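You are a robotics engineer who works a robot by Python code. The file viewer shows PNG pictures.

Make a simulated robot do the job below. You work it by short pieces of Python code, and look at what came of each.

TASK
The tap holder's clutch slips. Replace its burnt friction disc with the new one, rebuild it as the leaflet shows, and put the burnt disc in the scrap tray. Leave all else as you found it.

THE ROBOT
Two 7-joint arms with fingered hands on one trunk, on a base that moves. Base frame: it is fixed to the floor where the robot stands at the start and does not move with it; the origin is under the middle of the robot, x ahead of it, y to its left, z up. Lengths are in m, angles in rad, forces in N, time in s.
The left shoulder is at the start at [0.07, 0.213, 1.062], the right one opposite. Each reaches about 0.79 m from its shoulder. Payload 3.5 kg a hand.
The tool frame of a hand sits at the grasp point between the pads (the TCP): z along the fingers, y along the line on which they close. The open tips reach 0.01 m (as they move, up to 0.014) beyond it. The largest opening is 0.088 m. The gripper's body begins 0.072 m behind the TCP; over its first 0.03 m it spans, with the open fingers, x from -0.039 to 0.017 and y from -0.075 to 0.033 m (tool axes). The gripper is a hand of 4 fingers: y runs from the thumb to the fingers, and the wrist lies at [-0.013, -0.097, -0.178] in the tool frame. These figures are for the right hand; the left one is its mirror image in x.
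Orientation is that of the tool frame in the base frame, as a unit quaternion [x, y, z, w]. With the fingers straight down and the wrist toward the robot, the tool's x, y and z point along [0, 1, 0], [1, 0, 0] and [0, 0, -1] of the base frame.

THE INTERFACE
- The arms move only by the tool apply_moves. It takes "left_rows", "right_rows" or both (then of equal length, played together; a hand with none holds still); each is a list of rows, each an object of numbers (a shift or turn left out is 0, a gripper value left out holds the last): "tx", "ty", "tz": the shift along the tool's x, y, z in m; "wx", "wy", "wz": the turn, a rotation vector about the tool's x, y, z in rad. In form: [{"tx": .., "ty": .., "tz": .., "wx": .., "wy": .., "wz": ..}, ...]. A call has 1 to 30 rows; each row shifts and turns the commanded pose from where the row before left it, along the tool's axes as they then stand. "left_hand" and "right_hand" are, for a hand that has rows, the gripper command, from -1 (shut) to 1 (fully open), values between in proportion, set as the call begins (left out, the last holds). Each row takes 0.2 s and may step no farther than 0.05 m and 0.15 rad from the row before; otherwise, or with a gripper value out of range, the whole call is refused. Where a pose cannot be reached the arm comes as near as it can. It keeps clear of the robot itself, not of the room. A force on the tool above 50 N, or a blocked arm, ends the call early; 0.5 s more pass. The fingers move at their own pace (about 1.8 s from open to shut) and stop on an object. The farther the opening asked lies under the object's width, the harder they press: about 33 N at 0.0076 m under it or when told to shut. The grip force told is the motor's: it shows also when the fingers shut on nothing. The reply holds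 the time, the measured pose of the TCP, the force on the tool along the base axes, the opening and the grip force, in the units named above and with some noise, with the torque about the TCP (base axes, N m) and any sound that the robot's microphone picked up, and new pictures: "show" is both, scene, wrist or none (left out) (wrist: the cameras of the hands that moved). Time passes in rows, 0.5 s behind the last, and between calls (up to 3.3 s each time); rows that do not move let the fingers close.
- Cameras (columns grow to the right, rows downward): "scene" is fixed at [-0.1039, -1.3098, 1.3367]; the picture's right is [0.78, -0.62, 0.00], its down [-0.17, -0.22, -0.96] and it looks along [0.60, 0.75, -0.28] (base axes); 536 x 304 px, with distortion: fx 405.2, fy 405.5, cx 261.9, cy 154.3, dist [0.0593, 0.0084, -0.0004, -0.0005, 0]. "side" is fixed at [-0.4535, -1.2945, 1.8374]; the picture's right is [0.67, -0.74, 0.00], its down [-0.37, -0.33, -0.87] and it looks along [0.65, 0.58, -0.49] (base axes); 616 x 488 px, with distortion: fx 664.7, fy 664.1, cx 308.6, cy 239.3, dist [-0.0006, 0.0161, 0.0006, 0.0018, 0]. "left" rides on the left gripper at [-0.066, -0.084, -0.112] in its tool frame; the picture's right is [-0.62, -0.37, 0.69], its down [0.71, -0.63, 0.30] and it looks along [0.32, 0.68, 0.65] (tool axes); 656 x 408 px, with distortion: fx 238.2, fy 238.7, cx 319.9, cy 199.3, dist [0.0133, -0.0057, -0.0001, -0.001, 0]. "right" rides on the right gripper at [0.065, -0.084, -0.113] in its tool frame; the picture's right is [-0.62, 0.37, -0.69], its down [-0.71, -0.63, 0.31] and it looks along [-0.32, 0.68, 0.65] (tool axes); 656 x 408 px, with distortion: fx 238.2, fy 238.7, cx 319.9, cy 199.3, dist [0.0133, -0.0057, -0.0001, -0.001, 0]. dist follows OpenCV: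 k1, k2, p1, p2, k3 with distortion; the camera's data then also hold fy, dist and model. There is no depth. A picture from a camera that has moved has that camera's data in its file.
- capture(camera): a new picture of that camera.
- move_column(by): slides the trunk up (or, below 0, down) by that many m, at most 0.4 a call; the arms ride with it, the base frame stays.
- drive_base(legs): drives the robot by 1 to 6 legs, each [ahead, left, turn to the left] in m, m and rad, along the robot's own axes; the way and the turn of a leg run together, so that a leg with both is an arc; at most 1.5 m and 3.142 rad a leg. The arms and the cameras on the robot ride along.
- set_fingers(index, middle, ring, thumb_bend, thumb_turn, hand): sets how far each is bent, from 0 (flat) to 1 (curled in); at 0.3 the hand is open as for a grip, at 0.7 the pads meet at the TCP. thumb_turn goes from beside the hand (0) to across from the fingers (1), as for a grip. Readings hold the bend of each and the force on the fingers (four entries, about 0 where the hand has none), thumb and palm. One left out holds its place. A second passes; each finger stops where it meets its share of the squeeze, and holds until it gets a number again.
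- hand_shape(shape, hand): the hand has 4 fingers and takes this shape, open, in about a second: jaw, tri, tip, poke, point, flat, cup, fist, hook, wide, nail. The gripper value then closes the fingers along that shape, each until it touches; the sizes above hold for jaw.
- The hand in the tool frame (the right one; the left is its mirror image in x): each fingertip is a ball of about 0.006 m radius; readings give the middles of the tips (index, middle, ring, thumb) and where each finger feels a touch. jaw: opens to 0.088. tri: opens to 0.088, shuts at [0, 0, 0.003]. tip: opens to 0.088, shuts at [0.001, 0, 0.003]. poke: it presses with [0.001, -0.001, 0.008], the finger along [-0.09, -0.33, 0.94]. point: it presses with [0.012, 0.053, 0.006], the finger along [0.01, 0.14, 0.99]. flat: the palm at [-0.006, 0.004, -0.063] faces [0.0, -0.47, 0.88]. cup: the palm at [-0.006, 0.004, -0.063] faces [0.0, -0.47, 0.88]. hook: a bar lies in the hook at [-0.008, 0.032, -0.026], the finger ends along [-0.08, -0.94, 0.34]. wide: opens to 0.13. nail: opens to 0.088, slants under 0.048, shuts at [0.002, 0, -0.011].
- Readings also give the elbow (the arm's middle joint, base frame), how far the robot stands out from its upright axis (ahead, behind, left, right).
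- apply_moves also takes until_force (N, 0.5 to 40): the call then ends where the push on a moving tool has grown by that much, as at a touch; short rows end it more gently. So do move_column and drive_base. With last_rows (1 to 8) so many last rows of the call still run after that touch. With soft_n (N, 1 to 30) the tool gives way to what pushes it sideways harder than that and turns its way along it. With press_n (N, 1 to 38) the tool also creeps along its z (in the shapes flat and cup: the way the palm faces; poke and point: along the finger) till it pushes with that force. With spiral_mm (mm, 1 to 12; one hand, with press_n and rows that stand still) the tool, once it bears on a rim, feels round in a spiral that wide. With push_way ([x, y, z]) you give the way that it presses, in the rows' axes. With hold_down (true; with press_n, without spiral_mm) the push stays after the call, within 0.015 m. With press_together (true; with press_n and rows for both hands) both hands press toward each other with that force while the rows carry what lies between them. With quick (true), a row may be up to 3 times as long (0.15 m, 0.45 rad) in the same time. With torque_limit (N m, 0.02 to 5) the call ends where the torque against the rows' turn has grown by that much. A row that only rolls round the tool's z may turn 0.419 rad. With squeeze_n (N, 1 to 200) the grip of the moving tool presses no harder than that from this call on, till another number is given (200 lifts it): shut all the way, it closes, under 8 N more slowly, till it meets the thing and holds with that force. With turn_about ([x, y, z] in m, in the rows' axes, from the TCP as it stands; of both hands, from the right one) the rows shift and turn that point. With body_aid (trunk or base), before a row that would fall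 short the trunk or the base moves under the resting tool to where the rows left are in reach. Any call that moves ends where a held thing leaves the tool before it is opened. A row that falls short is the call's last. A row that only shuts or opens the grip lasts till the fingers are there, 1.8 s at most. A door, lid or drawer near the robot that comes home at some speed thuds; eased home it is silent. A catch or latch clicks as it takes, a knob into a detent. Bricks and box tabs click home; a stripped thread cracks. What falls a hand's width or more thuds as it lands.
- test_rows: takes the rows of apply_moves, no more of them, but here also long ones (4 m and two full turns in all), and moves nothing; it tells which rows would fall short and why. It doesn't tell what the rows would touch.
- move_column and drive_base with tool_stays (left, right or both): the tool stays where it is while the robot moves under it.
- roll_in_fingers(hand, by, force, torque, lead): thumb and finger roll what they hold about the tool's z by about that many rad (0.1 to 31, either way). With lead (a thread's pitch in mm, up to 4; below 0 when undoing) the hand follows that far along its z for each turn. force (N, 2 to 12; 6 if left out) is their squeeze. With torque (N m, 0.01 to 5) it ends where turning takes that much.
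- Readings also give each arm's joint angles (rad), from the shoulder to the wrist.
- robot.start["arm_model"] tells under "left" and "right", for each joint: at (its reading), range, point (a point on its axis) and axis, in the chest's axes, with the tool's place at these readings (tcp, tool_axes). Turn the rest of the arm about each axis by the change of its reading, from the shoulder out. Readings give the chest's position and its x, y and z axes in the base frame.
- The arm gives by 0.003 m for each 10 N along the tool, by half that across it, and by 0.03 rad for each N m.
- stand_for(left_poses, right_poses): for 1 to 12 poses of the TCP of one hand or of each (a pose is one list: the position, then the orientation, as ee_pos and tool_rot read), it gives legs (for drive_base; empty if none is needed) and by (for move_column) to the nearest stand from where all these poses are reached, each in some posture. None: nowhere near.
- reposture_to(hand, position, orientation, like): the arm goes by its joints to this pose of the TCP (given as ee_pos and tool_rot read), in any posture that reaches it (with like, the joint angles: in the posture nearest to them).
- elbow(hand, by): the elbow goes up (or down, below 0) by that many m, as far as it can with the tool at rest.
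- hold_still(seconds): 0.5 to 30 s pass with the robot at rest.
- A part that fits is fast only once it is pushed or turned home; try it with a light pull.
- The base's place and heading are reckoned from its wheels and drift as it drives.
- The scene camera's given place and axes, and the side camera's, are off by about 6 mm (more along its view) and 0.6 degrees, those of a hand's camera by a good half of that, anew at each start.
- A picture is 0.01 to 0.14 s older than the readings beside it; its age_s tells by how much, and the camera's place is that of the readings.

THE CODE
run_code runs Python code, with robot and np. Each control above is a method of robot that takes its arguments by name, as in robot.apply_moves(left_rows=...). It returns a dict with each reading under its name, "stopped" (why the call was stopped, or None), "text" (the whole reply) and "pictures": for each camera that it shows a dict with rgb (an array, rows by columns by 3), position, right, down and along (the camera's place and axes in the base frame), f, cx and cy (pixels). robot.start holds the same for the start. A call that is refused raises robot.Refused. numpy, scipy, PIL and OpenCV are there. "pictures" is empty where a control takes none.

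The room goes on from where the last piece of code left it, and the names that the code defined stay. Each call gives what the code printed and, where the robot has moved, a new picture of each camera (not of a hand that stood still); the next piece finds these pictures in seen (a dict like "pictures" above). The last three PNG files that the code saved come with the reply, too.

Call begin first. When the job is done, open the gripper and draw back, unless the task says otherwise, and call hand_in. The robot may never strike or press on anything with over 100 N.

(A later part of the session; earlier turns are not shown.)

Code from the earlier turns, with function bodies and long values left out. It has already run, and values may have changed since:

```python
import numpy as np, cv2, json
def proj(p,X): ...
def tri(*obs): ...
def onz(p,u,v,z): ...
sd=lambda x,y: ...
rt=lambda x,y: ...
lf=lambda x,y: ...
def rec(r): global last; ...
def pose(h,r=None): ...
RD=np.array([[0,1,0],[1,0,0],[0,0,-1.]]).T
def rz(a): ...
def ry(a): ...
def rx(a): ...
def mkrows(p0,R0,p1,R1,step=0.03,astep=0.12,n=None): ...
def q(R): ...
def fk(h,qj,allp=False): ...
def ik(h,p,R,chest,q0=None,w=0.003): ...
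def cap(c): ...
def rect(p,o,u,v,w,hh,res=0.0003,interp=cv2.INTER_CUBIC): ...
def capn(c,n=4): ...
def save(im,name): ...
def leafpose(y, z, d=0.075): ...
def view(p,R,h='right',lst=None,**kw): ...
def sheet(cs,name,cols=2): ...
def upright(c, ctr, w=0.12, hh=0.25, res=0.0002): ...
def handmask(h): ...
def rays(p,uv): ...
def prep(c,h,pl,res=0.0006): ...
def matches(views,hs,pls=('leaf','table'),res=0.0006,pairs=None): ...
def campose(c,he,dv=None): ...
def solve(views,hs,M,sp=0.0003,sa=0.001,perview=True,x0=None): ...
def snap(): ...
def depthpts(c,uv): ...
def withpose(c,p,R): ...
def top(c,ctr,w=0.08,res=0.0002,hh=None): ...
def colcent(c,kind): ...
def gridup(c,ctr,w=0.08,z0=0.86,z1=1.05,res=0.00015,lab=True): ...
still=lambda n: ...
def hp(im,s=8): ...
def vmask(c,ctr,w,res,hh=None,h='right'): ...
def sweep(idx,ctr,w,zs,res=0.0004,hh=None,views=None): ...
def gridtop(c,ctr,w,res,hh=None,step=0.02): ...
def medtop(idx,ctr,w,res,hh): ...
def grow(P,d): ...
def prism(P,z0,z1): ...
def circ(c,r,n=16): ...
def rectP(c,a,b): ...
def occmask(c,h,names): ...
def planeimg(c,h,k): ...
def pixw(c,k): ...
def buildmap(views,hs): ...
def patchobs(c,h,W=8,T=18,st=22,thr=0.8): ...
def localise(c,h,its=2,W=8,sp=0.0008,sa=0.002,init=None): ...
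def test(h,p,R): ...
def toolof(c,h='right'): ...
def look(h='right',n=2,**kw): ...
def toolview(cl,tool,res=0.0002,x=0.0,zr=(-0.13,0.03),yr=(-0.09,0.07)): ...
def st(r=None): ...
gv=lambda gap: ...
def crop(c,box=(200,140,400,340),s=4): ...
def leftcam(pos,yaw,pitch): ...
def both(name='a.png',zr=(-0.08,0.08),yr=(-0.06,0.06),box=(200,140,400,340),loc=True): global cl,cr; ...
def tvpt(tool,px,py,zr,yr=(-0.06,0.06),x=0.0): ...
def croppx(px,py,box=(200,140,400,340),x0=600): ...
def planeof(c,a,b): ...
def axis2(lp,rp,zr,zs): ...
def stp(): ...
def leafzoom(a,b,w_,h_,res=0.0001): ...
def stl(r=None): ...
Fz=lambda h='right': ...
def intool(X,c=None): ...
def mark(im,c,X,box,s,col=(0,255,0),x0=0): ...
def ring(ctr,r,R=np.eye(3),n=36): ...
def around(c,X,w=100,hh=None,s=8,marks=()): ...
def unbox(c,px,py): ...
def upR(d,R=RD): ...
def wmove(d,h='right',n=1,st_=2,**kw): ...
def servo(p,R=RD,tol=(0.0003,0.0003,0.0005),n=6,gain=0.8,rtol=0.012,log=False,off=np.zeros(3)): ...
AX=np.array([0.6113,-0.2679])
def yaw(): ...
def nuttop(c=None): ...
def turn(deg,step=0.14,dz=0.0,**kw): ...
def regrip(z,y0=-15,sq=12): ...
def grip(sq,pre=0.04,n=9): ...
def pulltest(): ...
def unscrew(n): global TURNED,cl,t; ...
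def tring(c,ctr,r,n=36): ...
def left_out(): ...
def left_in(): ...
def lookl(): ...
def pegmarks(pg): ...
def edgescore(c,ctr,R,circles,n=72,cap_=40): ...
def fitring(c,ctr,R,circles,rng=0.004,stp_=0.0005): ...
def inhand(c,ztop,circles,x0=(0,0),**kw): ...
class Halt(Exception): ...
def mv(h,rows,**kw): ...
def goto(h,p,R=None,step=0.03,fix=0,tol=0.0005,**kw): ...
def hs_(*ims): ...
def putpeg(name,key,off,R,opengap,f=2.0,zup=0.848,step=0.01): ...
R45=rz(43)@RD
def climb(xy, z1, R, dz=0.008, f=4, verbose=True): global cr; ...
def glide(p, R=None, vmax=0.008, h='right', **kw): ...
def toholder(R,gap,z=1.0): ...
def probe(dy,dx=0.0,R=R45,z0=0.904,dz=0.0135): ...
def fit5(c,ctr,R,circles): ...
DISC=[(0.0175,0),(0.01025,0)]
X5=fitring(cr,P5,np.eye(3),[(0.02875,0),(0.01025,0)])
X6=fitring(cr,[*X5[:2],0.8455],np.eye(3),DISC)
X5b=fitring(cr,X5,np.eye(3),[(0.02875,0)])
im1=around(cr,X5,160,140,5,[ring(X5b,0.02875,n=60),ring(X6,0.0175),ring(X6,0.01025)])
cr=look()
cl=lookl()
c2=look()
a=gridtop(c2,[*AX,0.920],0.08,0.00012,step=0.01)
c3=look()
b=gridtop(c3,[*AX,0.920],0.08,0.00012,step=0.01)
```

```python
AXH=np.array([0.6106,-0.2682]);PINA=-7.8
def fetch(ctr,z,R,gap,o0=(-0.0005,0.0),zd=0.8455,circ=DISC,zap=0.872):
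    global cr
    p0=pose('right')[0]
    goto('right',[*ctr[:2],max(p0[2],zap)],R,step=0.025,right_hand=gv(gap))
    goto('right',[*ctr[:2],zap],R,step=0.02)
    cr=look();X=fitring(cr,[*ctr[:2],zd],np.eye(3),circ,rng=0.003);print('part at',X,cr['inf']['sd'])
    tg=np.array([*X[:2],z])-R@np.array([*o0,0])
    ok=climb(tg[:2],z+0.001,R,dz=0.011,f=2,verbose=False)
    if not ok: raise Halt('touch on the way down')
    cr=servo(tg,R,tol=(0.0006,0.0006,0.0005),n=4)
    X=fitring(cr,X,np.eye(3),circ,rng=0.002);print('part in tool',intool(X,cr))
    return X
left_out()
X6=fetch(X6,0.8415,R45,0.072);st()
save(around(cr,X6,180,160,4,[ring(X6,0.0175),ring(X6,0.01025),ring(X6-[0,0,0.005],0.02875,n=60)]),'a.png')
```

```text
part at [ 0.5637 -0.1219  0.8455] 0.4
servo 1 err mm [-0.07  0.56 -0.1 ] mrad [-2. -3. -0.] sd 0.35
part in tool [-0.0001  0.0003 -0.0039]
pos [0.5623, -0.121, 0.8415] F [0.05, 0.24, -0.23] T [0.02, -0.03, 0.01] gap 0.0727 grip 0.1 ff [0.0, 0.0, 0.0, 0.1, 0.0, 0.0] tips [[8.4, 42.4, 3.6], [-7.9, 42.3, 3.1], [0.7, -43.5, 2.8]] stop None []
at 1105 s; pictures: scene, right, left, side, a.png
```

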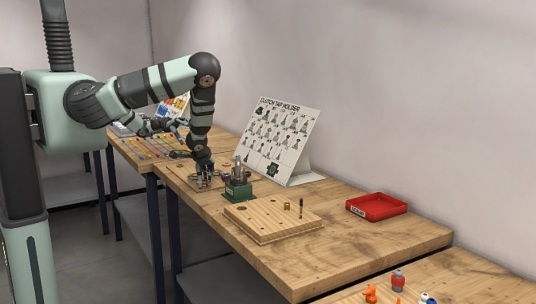

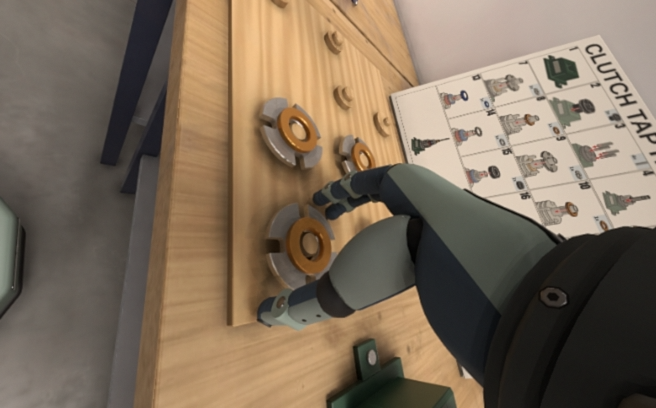

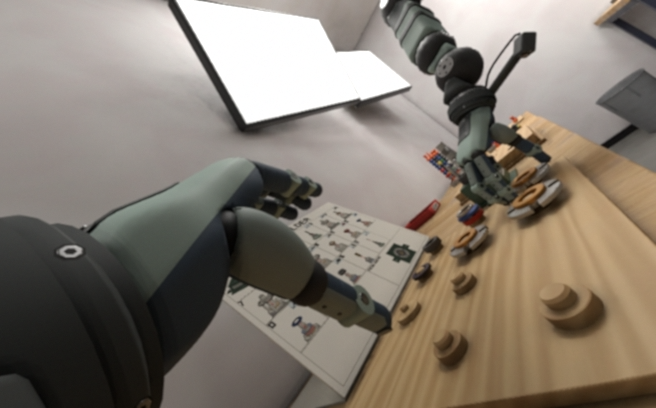

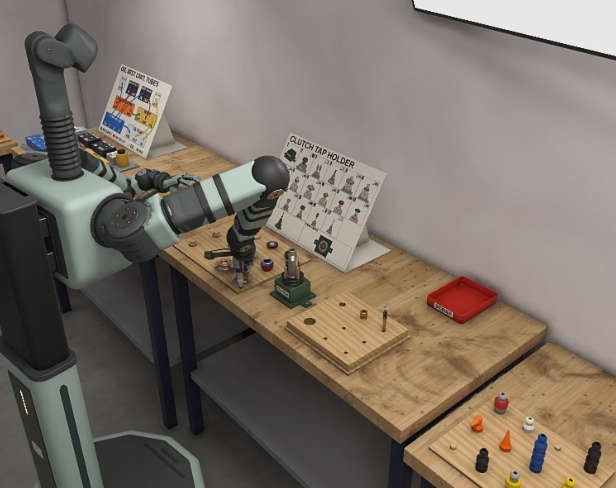

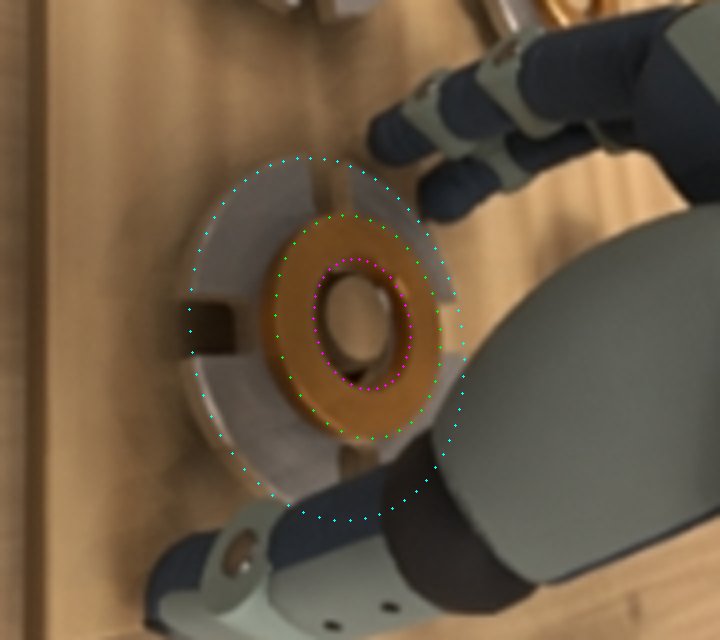

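```python
def toolview(c,z,w=0.08,res=0.00012):
    # picture rectified onto the tool's x-y plane at tool height z, drawn with world axes
    p,R=c['tool'];return gridtop(c,p+R@np.array([0,0,z]),w,res,step=0.01)
mv('right',still(9),right_hand=-1,squeeze_n=10);st()
cr=look();zt=intool(X6,cr)[2];o,mk=inhand(cr,zt,DISC);print(o)
im1=toolview(cr,zt+0.005)
wmove([0,0,0.018],n=9,st_=3);st()
cr=look();o,mk=inhand(cr,zt,DISC,x0=o[:2]);print(o,cr['tool'][0])
save(hs_(im1,toolview(cr,zt+0.005)),'a.png')
p,R=cr['tool'];save(around(cr,p,180,160,4,mk+[ring(p+R@(o+[0,0,0.005]),0.02875,n=60)]),'b.png')
```

```text
pos [0.5623, -0.121, 0.8415] F [0.04, 0.05, 0.19] T [0.0, -0.05, 0.01] gap 0.0521 grip 10.1 ff [4.3, 4.7, 0.0, 0.1, 8.9, 0.0] tips [[8.4, 32.0, 2.8], [-7.9, 31.9, 3.1], [-0.4, -33.2, 3.3]] stop None [('right_touch', [[0.0072, 0.0286, 0.0039], [-0.0064, 0.0286, 0.0036], None, [0.0005, -0.0275, 0.0025]])]
[ 0.0002 -0.0005 -0.0039]
pos [0.5621, -0.1205, 0.86] F [-0.09, 0.24, -1.0] T [0.02, -0.04, 0.04] gap 0.0521 grip 10.3 ff [4.2, 4.6, 0.0, 0.0, 9.0, 0.0] tips [[8.4, 32.0, 2.8], [-7.9, 31.9, 3.1], [-0.4, -33.2, 3.3]] stop None [('right_touch', [[0.0067, 0.029, 0.0039], [-0.0067, 0.0285, 0.0032], None, [0.0001, -0.0277, 0.0029]])]
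[ 0.0005 -0.0006 -0.0039] [ 0.564  -0.1214  0.8592]
at 1110 s; pictures: scene, right, side, a.png, b.png
```

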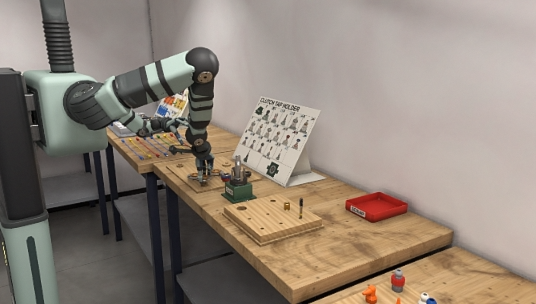

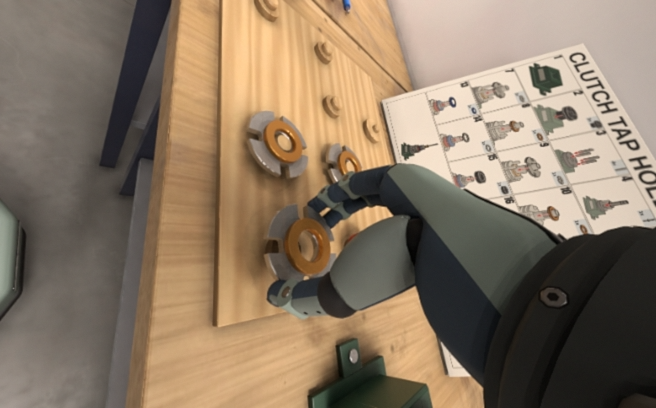

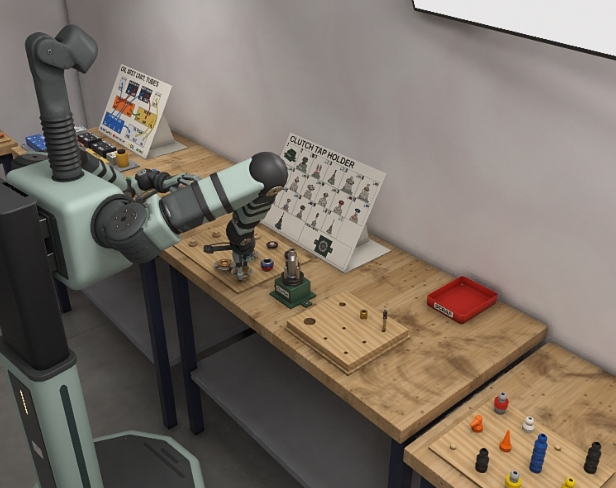

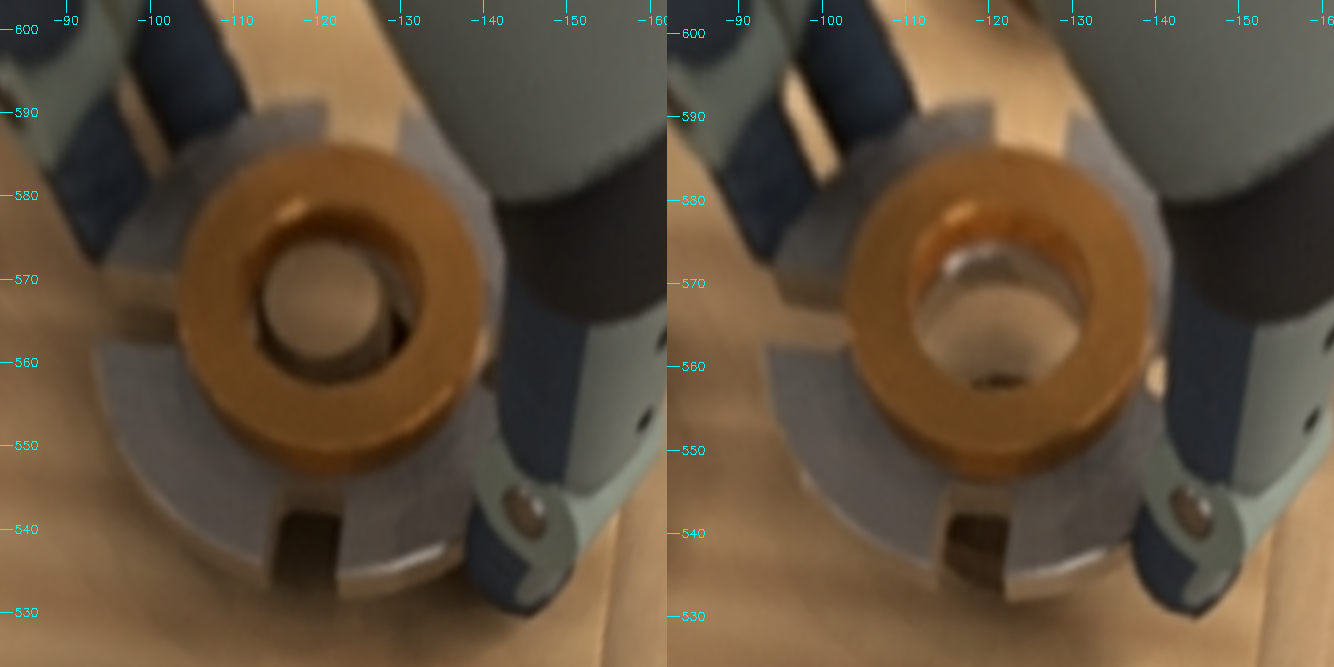

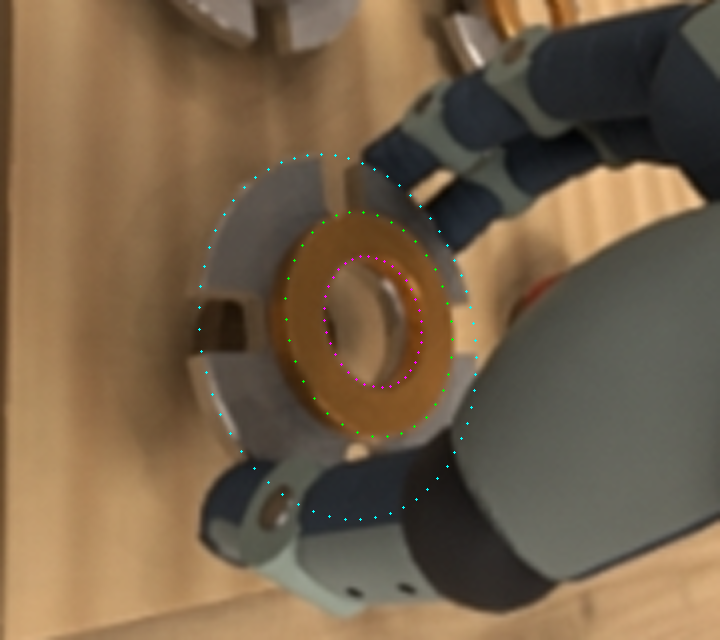

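```python
def carry(o,R,z=0.978,zc=0.990):
    global cr,cl
    p0=pose('right')[0]
    glide([p0[0],p0[1],zc],None,vmax=0.012)
    tg=np.array([*AXH,zc])-R@(o*[1,1,0])
    glide(tg,R,vmax=0.014)
    left_in()
    tg[2]=z
    glide(tg,R,vmax=0.004,until_force=2)
    cr=servo(tg,R,tol=(0.0003,0.0003,0.001),n=5,rtol=0.008)
    cl=lookl()
def views(zt,z0=0.87,z1=0.99):
    p,R=cr['tool']
    save(hs_(toolview(cr,zt),gridup(cl,AXH,0.09,z0,z1,0.00015)),'a.png')
oP=o.copy();RP=rz(42.4)@RD
carry(oP,RP);st()
o,mk=inhand(cr,oP[2],DISC,x0=oP[:2]);print(o,cr['tool'][0]+cr['tool'][1]@o)
views(oP[2]+0.005)
```

```text
servo 5 err mm [-0.27  0.4   0.26] mrad [-0. -1. -6.] sd 0.21
pos [0.6114, -0.2678, 0.9776] F [-0.3, -0.17, -1.25] T [-0.03, -0.02, -0.01] gap 0.0507 grip 9.8 ff [4.7, 5.3, 0.0, 0.0, 9.7, 0.1] tips [[8.3, 32.3, 3.1], [-7.7, 30.4, 3.9], [1.0, -34.5, 3.0]] stop None [('right_touch', [[0.0062, 0.0282, 0.0032], [-0.0061, 0.0275, 0.0031], None, [0.0002, -0.0289, 0.0037]])]
[ 0.0004 -0.0008 -0.0039] [ 0.6109 -0.2688  0.9816]
at 1129 s; pictures: scene, right, left, side, a.png
```

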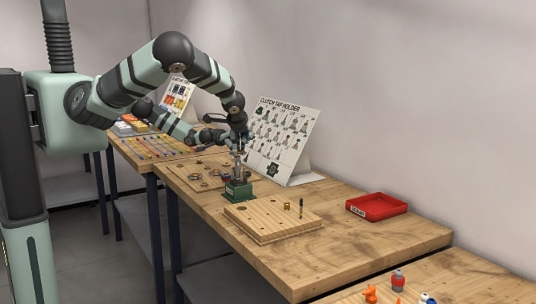

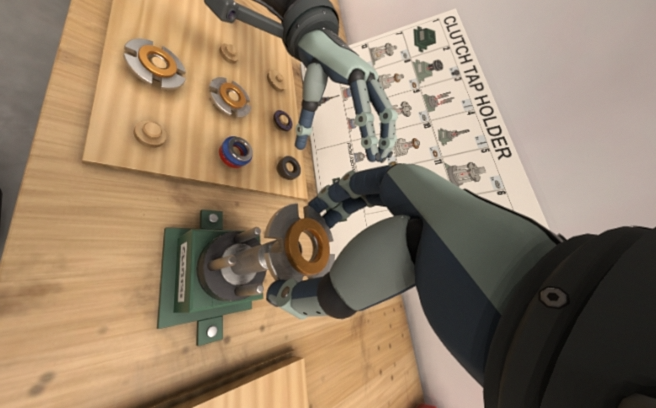

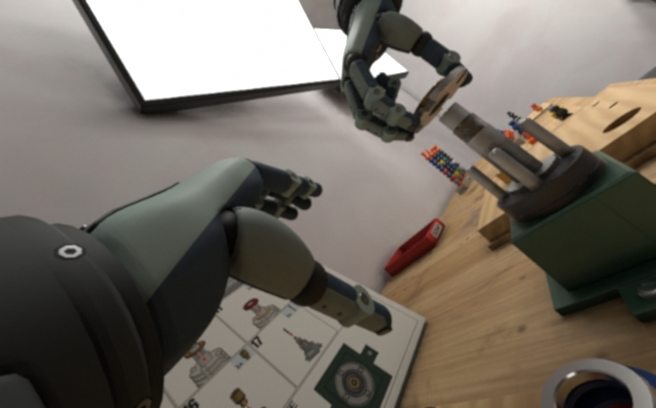

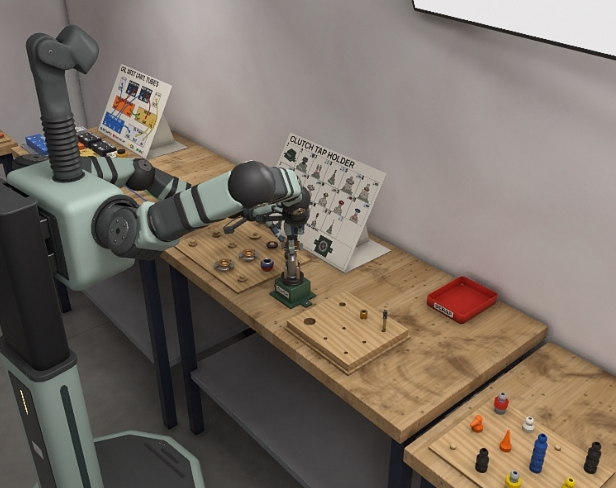

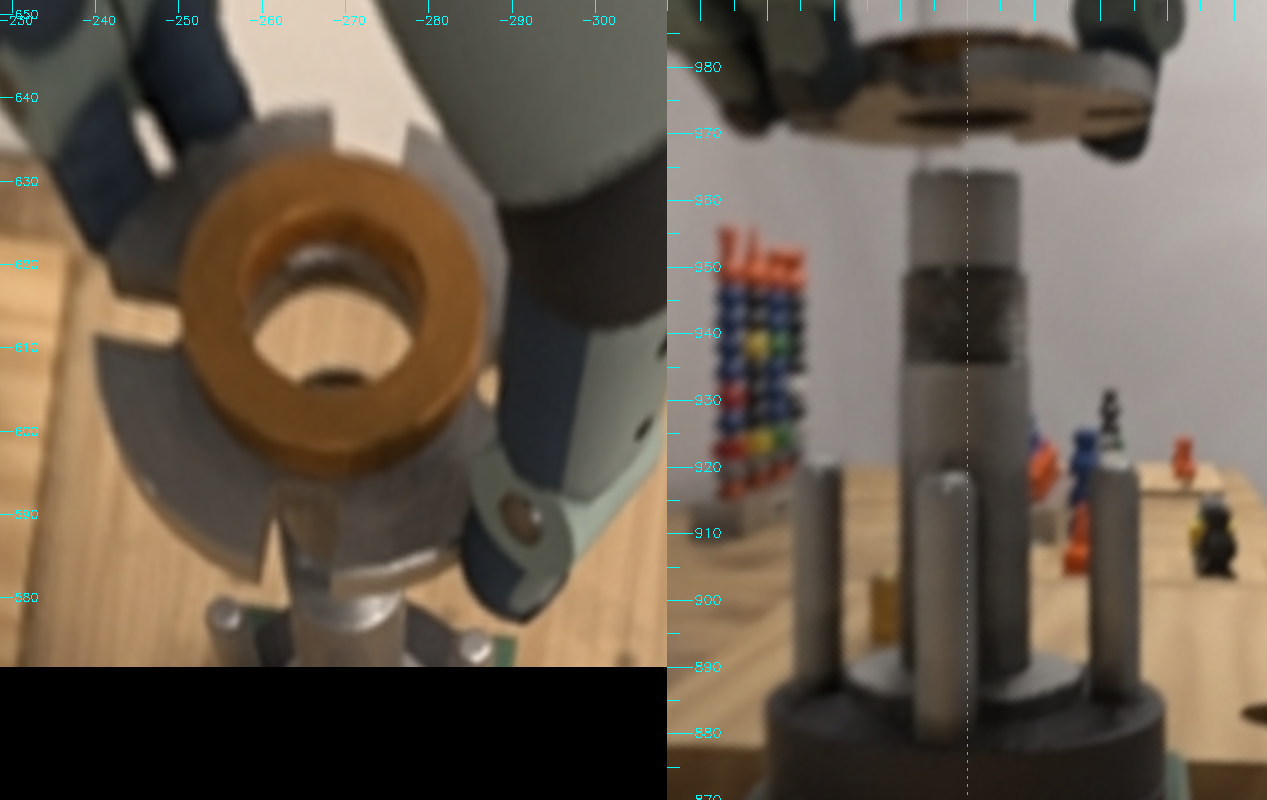

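```python
RP=rz(43.2)@RD;oP=np.array([0.0005,-0.0007,-0.0039])
xy=AXH-(RP@(oP*[1,1,0]))[:2]
cr=servo([*xy,0.976],RP,tol=(0.0004,0.0004,0.002),n=2,rtol=0.006)
ok=climb(xy,0.9595,RP,dz=0.008,f=2)
if ok:
    cr=servo([*xy,0.959],RP,tol=(0.0003,0.0003,0.001),n=4,rtol=0.008)
    ok=climb(xy,0.9455,RP,dz=0.007,f=2)
cl=lookl();st();views(oP[2]+0.005)
```

```text
servo 1 err mm [-0.09  0.3  -0.38] mrad [-0. -1. -2.] sd 0.22
   at [ 611.5 -268.4  976.4] F [-0.15, 0.16, -0.97] gap 0.0508
   at [ 610.3 -267.4  968.9] F [0.36, -0.26, -1.15] gap 0.0514
   at [ 610.2 -268.6  961. ] F [0.15, -0.38, -0.83] gap 0.0514
   at [ 611.7 -268.   959. ] F [0.26, -0.14, -1.22] gap 0.0514
servo 0 err mm [-0.22 -0.11 -0.01] mrad [-1. -2. -2.] sd 0.2
   at [ 611.7 -268.   959. ] F [0.26, -0.14, -1.22] gap 0.0514
   at [ 612.1 -267.9  951.2] F [0.55, -0.38, -1.32] gap 0.0514
   at [ 611.2 -267.4  947. ] F [0.24, -0.5, -0.96] gap 0.0514
   at [ 611.5 -267.7  945.3] F [0.24, 0.15, -0.82] gap 0.0515
pos [0.6113, -0.2688, 0.9448] F [0.24, 0.15, -0.82] T [-0.01, 0.0, -0.03] gap 0.0515 grip 9.9 ff [4.2, 5.4, 0.0, 0.0, 9.3, 0.0] tips [[8.3, 32.3, 3.1], [-7.1, 30.3, 3.4], [0.1, -33.3, 2.4]] stop None [('right_touch', [[0.0061, 0.0283, 0.0026], [-0.0071, 0.0278, 0.0034], None, [0.0, -0.0291, 0.0024]])]
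at 1138 s; pictures: scene, right, side, a.png
```

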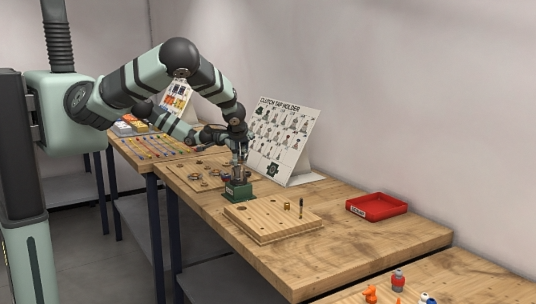

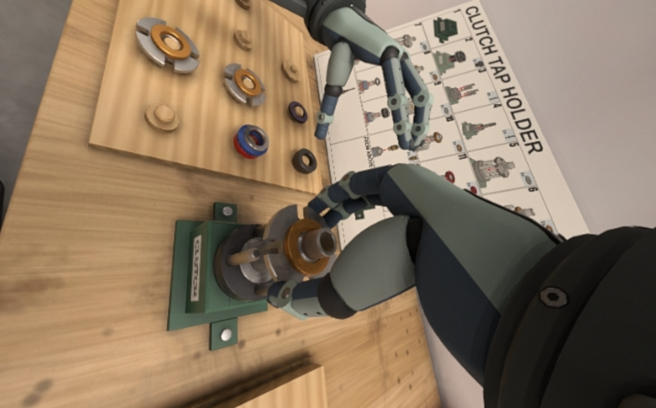

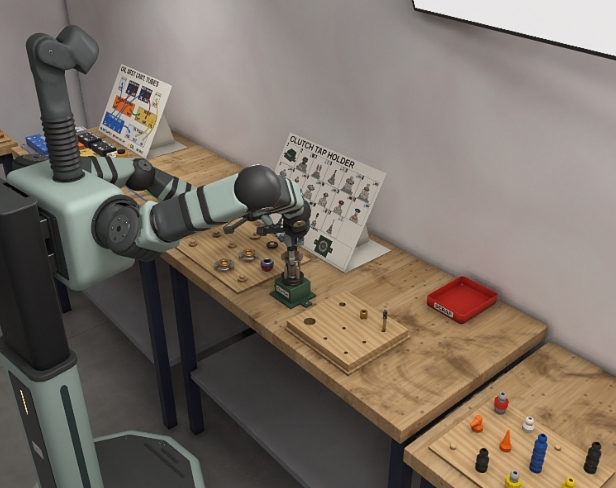

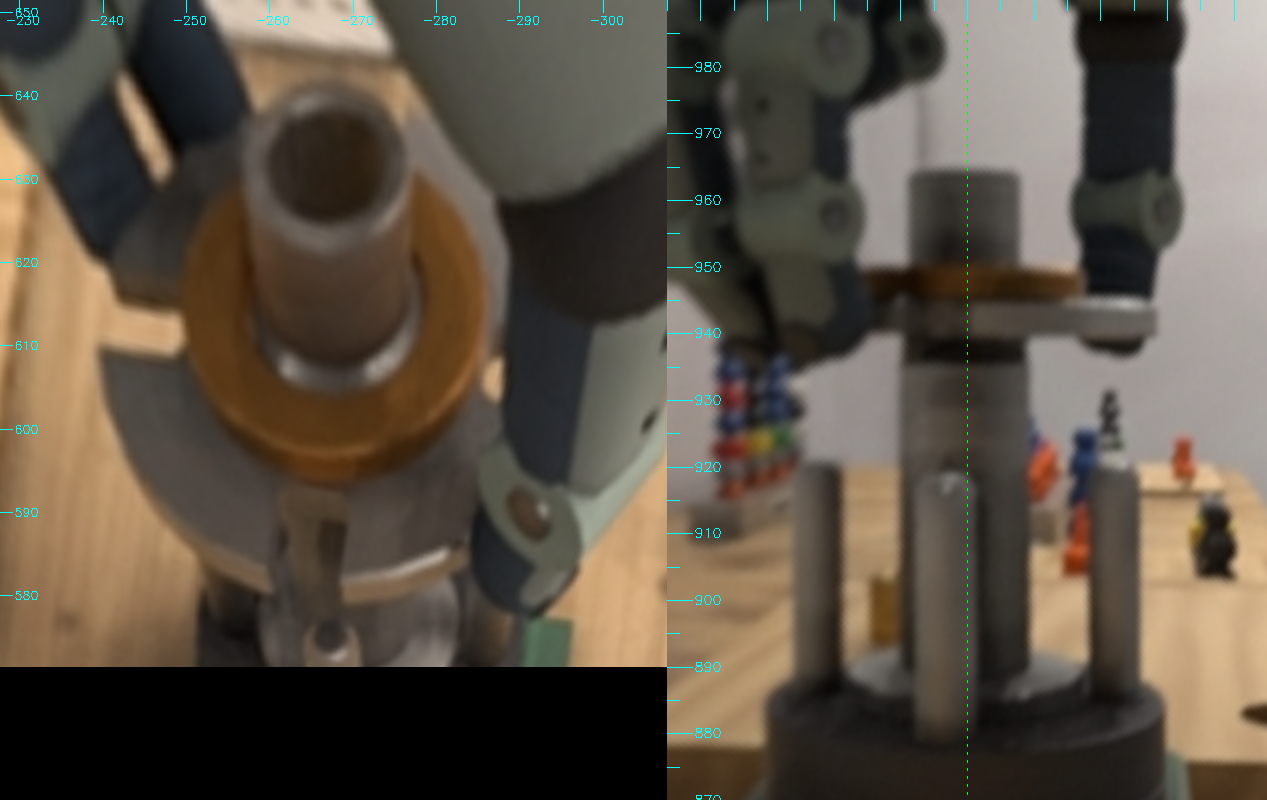

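```python
xy=xy+[0,-0.0002]
ok=climb(xy,0.9285,RP,dz=0.006,f=2)
cl=lookl();st()
p,R=cr['tool']
save(hs_(gridtop(cr,[*AXH,p[2]-0.0011],0.08,0.00012,step=0.01),gridup(cl,AXH,0.09,0.87,0.99,0.00015)),'a.png')
```

```text
at [ 611.5 -267.7  945.3] F [0.24, 0.15, -0.82] gap 0.0515
   at [ 612.3 -268.1  938.7] F [-0.07, 0.19, -0.71] gap 0.0515
   at [ 612.3 -268.4  932.6] F [-0.38, 0.1, -0.75] gap 0.0517
   at [ 612.  -268.1  928.3] F [0.22, -0.07, -1.07] gap 0.0517
pos [0.6118, -0.2671, 0.9292] F [0.22, -0.07, -1.07] T [0.01, -0.02, -0.02] gap 0.0517 grip 10.1 ff [4.2, 5.2, 0.0, 0.0, 9.1, 0.0] tips [[8.3, 32.3, 3.1], [-7.6, 30.6, 3.1], [0.0, -33.1, 3.1]] stop None [('right_touch', [[0.0065, 0.0283, 0.0033], [-0.0069, 0.0281, 0.0033], None, [0.0014, -0.0287, 0.0031]])]
at 1143 s; pictures: scene, right, side, a.png
```

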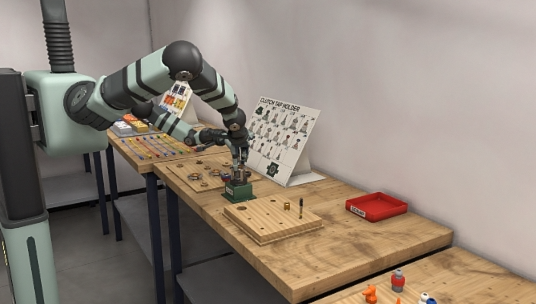

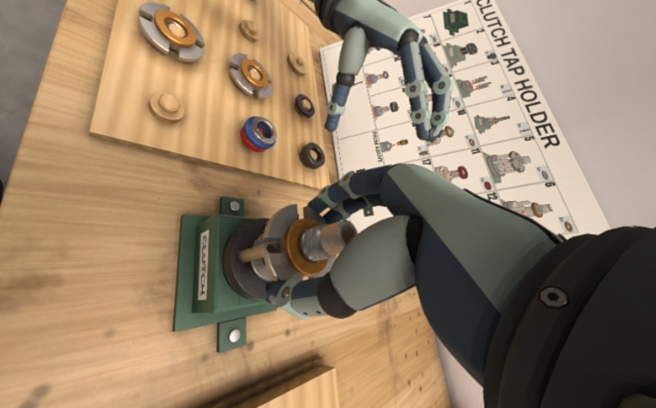

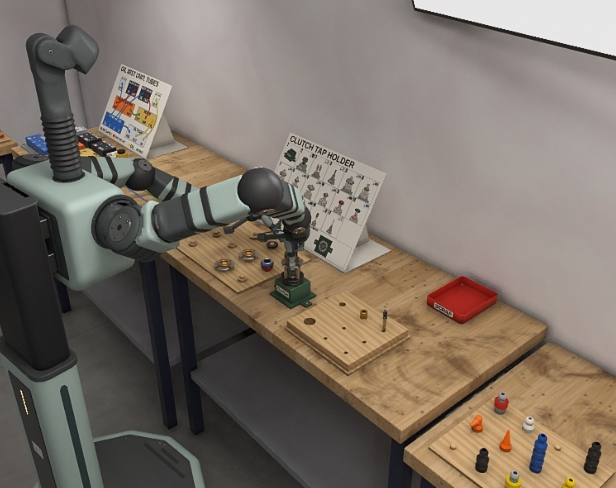

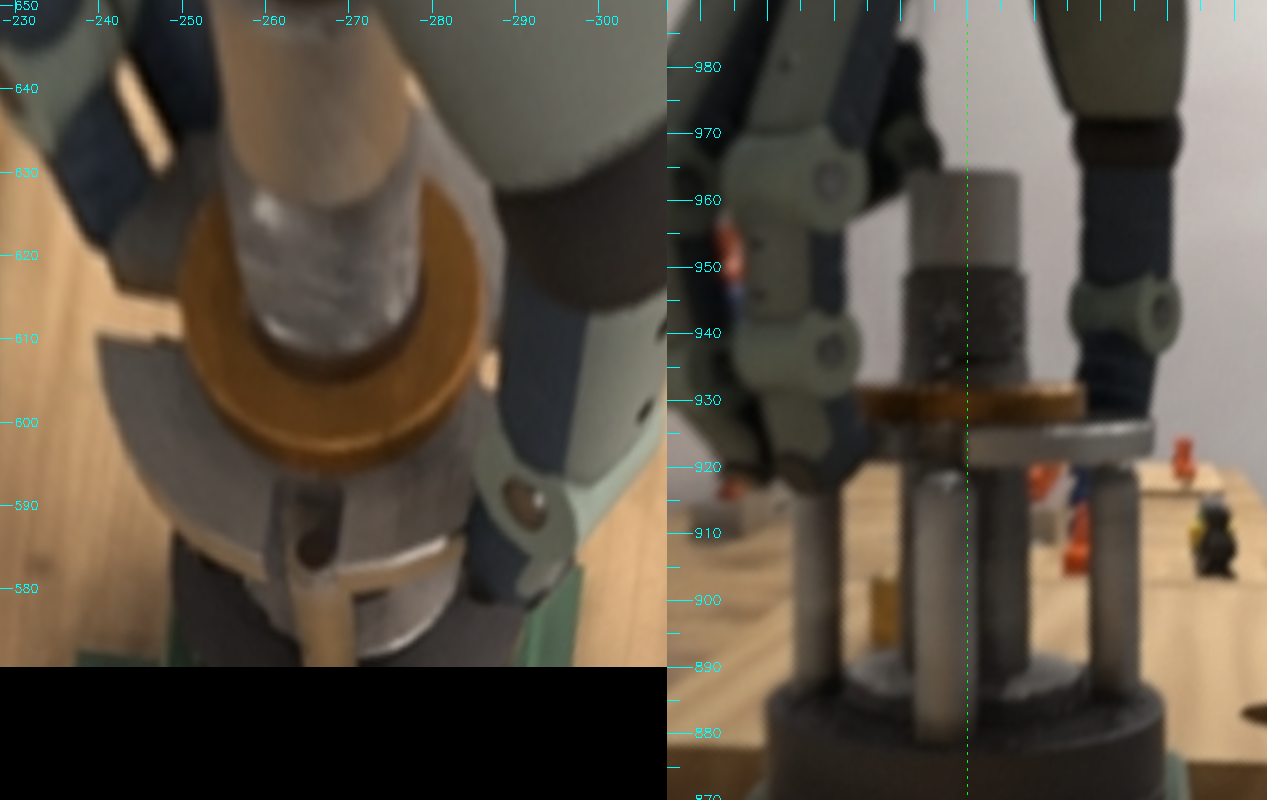

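```python
wmove([-0.0004,-0.0002,0],st_=1)
ok=climb(xy,0.9165,RP,dz=0.006,f=2)
if ok: ok=climb(xy,0.9025,RP,dz=0.007,f=2)
cl=lookl();st()
p,R=cr['tool']
save(hs_(gridtop(cr,[*AXH,p[2]-0.0011],0.08,0.00012,step=0.01),gridup(cl,AXH,0.09,0.87,0.99,0.00015)),'a.png')
```

```text
at [ 612.3 -268.4  929. ] F None gap 0.0517
  (touch stop: stopped in row 7)
   stop at [ 609.8 -268.8  923.9] [1.5, 1.0, -0.2]
pos [0.609, -0.2686, 0.9233] F [1.21, 0.74, -0.21] T [0.04, 0.03, 0.01] gap 0.0516 grip 10.3 ff [5.1, 5.8, 0.0, 0.0, 8.8, 0.0] tips [[8.3, 32.3, 3.1], [-7.5, 31.7, 3.6], [-0.1, -32.3, 2.9]] stop stopped in row 7 (right hand): the force on the tool changed by as much as was asked; the commanded pose now lies on the row's line, as far along as the tool got [('right_touch', [[0.0061, 0.0288, 0.0034], [-0.0067, 0.0279, 0.0028], None, [-0.0004, -0.028, 0.0027]])]
at 1145 s; pictures: scene, right, side, a.png
```

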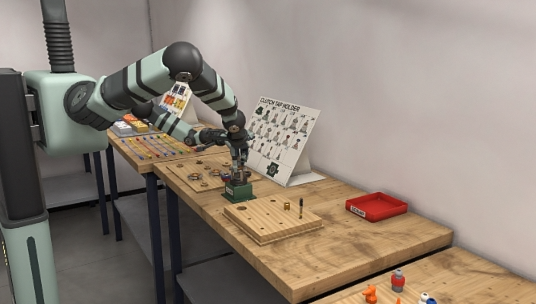

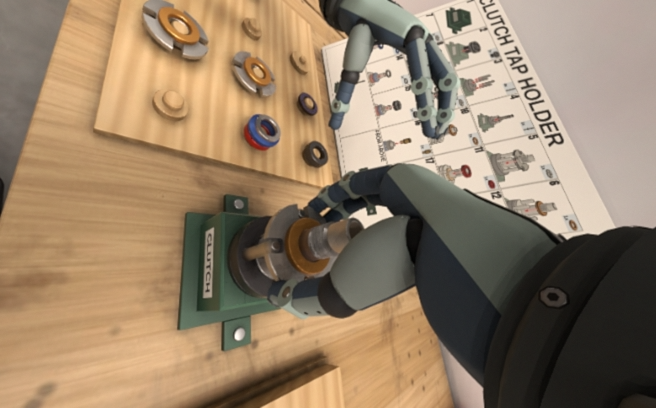

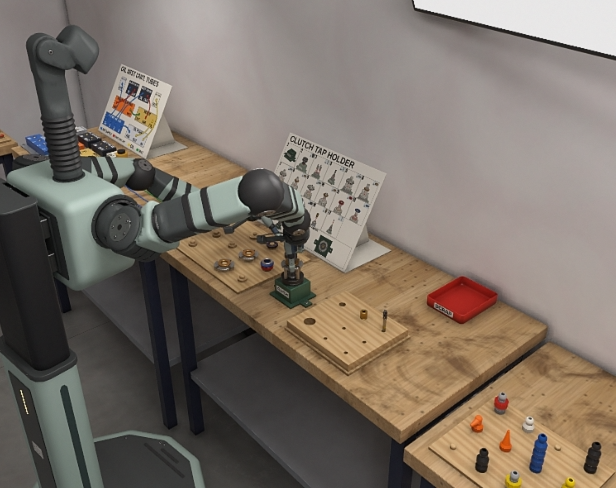

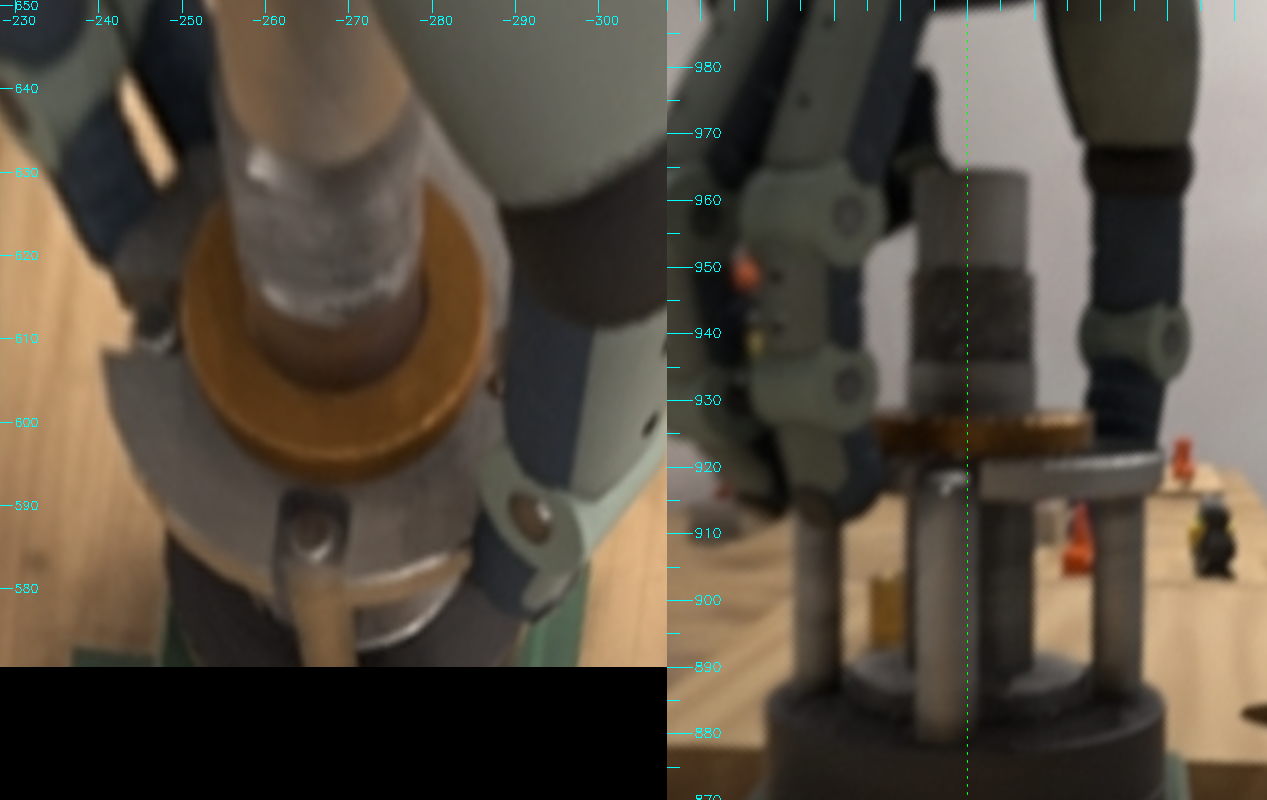

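```python
wmove([0.0014,0.0005,0],st_=3);cr=look();print(cr['tool'][0]);stp()
ok=climb(xy,0.9025,RP,dz=0.006,f=3)
cl=lookl();st()
p,R=cr['tool']
save(hs_(gridtop(cr,[*AXH,p[2]-0.0011],0.08,0.00012,step=0.01),gridup(cl,AXH,0.09,0.87,0.99,0.00015)),'a.png')
```

```text
[ 0.6107 -0.2684  0.9245]
[0.6099, -0.2683, 0.9244] [0.12, -0.16, -0.84] 0.0517 [4.6, 5.0, 0.0, 0.0, 9.3, 0.1] None []
   at [ 610.8 -268.4  924.5] F [0.12, -0.16, -0.84] gap 0.0517
   at [ 611.9 -267.2  917.7] F [-0.39, -0.92, -1.24] gap 0.0518
   at [ 611.5 -268.2  911.6] F [0.74, 0.19, -0.92] gap 0.0515
   at [ 611.4 -267.9  905.8] F [0.42, -0.24, -0.96] gap 0.0516
   at [ 611.4 -269.   902.1] F [0.34, 1.02, -0.64] gap 0.0516
pos [0.6118, -0.2694, 0.9021] F [0.34, 1.02, -0.64] T [0.01, 0.01, 0.0] gap 0.0516 grip 9.7 ff [5.2, 5.2, 0.1, 0.0, 8.9, 0.0] tips [[8.3, 32.3, 3.1], [-7.5, 31.7, 3.6], [1.8, -32.0, 2.1]] stop None [('right_touch', [[0.0069, 0.0294, 0.0032], [-0.0069, 0.0275, 0.0025], None, [0.0012, -0.0284, 0.0032]])]
at 1153 s; pictures: scene, right, side, a.png
```

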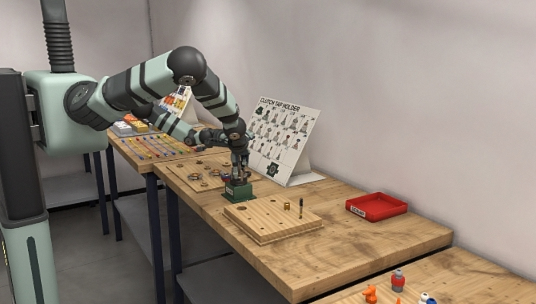

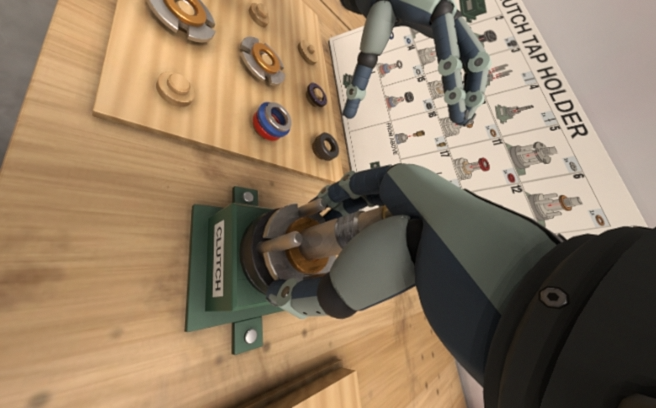

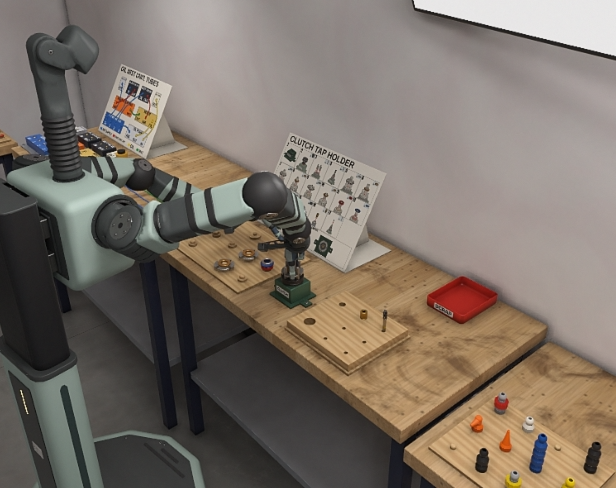

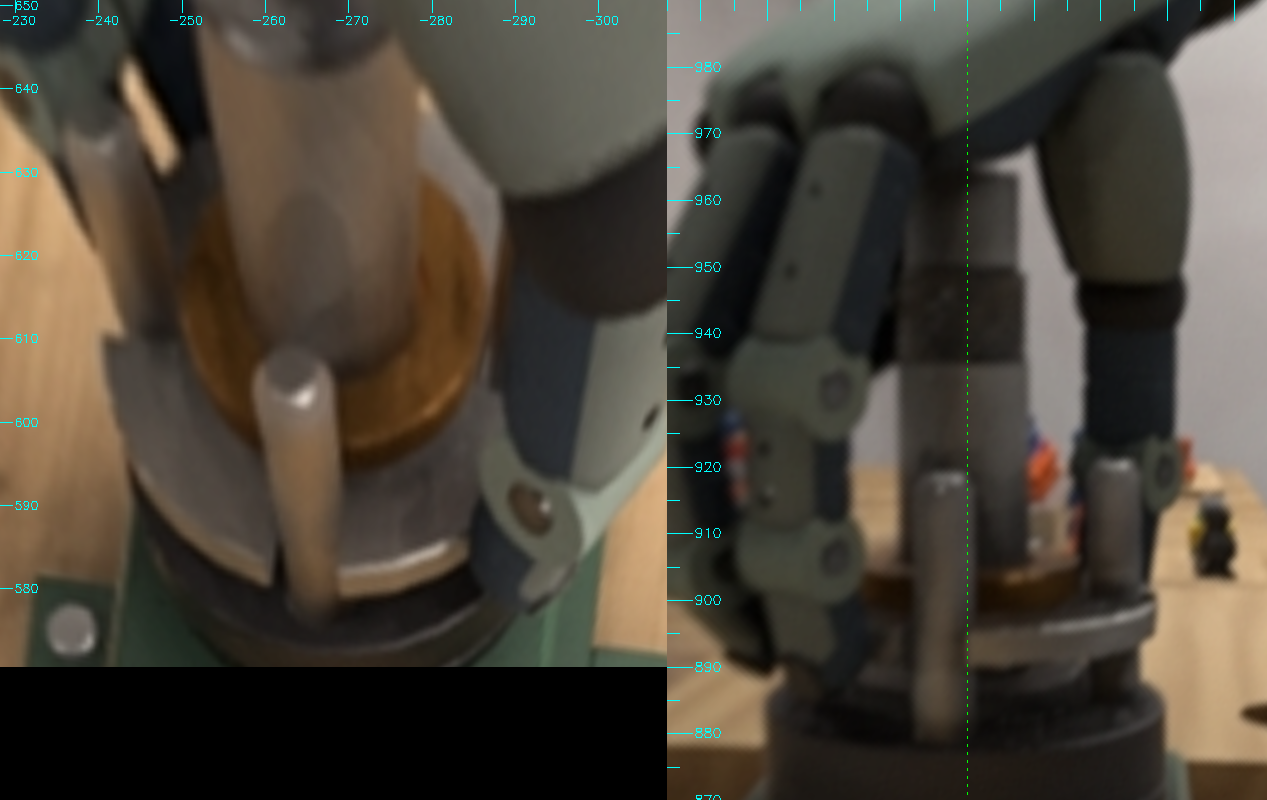

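```python
wmove([0,0.0007,-0.0008],st_=2,until_force=2);stp()
mv('right',still(6),right_hand=gv(0.072));st()
ok=climb(xy,0.93,RP,dz=0.015,f=3)
goto('right',[*AXH,0.975],R45,step=0.012)
cr=look();cl=lookl()
save(hs_(gridtop(cr,[*AXH,0.899],0.08,0.00012,step=0.01),gridup(cl,AXH,0.09,0.87,0.97,0.00012)),'a.png')
```

```text
[0.6104, -0.2664, 0.9016] [-0.03, -0.16, -1.03] 0.0511 [4.3, 5.1, 0.1, 0.1, 9.6, 0.1] None []
pos [0.6108, -0.2662, 0.9017] F [-0.12, -0.23, -0.24] T [0.02, -0.01, 0.01] gap 0.072 grip 0.2 ff [0.1, 0.0, 0.0, 0.1, 0.0, 0.0] tips [[8.4, 41.8, 3.4], [-8.1, 40.6, 3.2], [0.5, -42.8, 2.9]] stop None []
   at [ 611.8 -267.6  901.3] F [-0.12, -0.23, -0.24] gap 0.072
   at [ 611.2 -269.3  917.2] F [0.07, -0.18, 0.17] gap 0.072
   at [ 611.4 -267.6  929.6] F [0.16, 0.36, 0.16] gap 0.072
at 1162 s; pictures: scene, right, side, a.png
```

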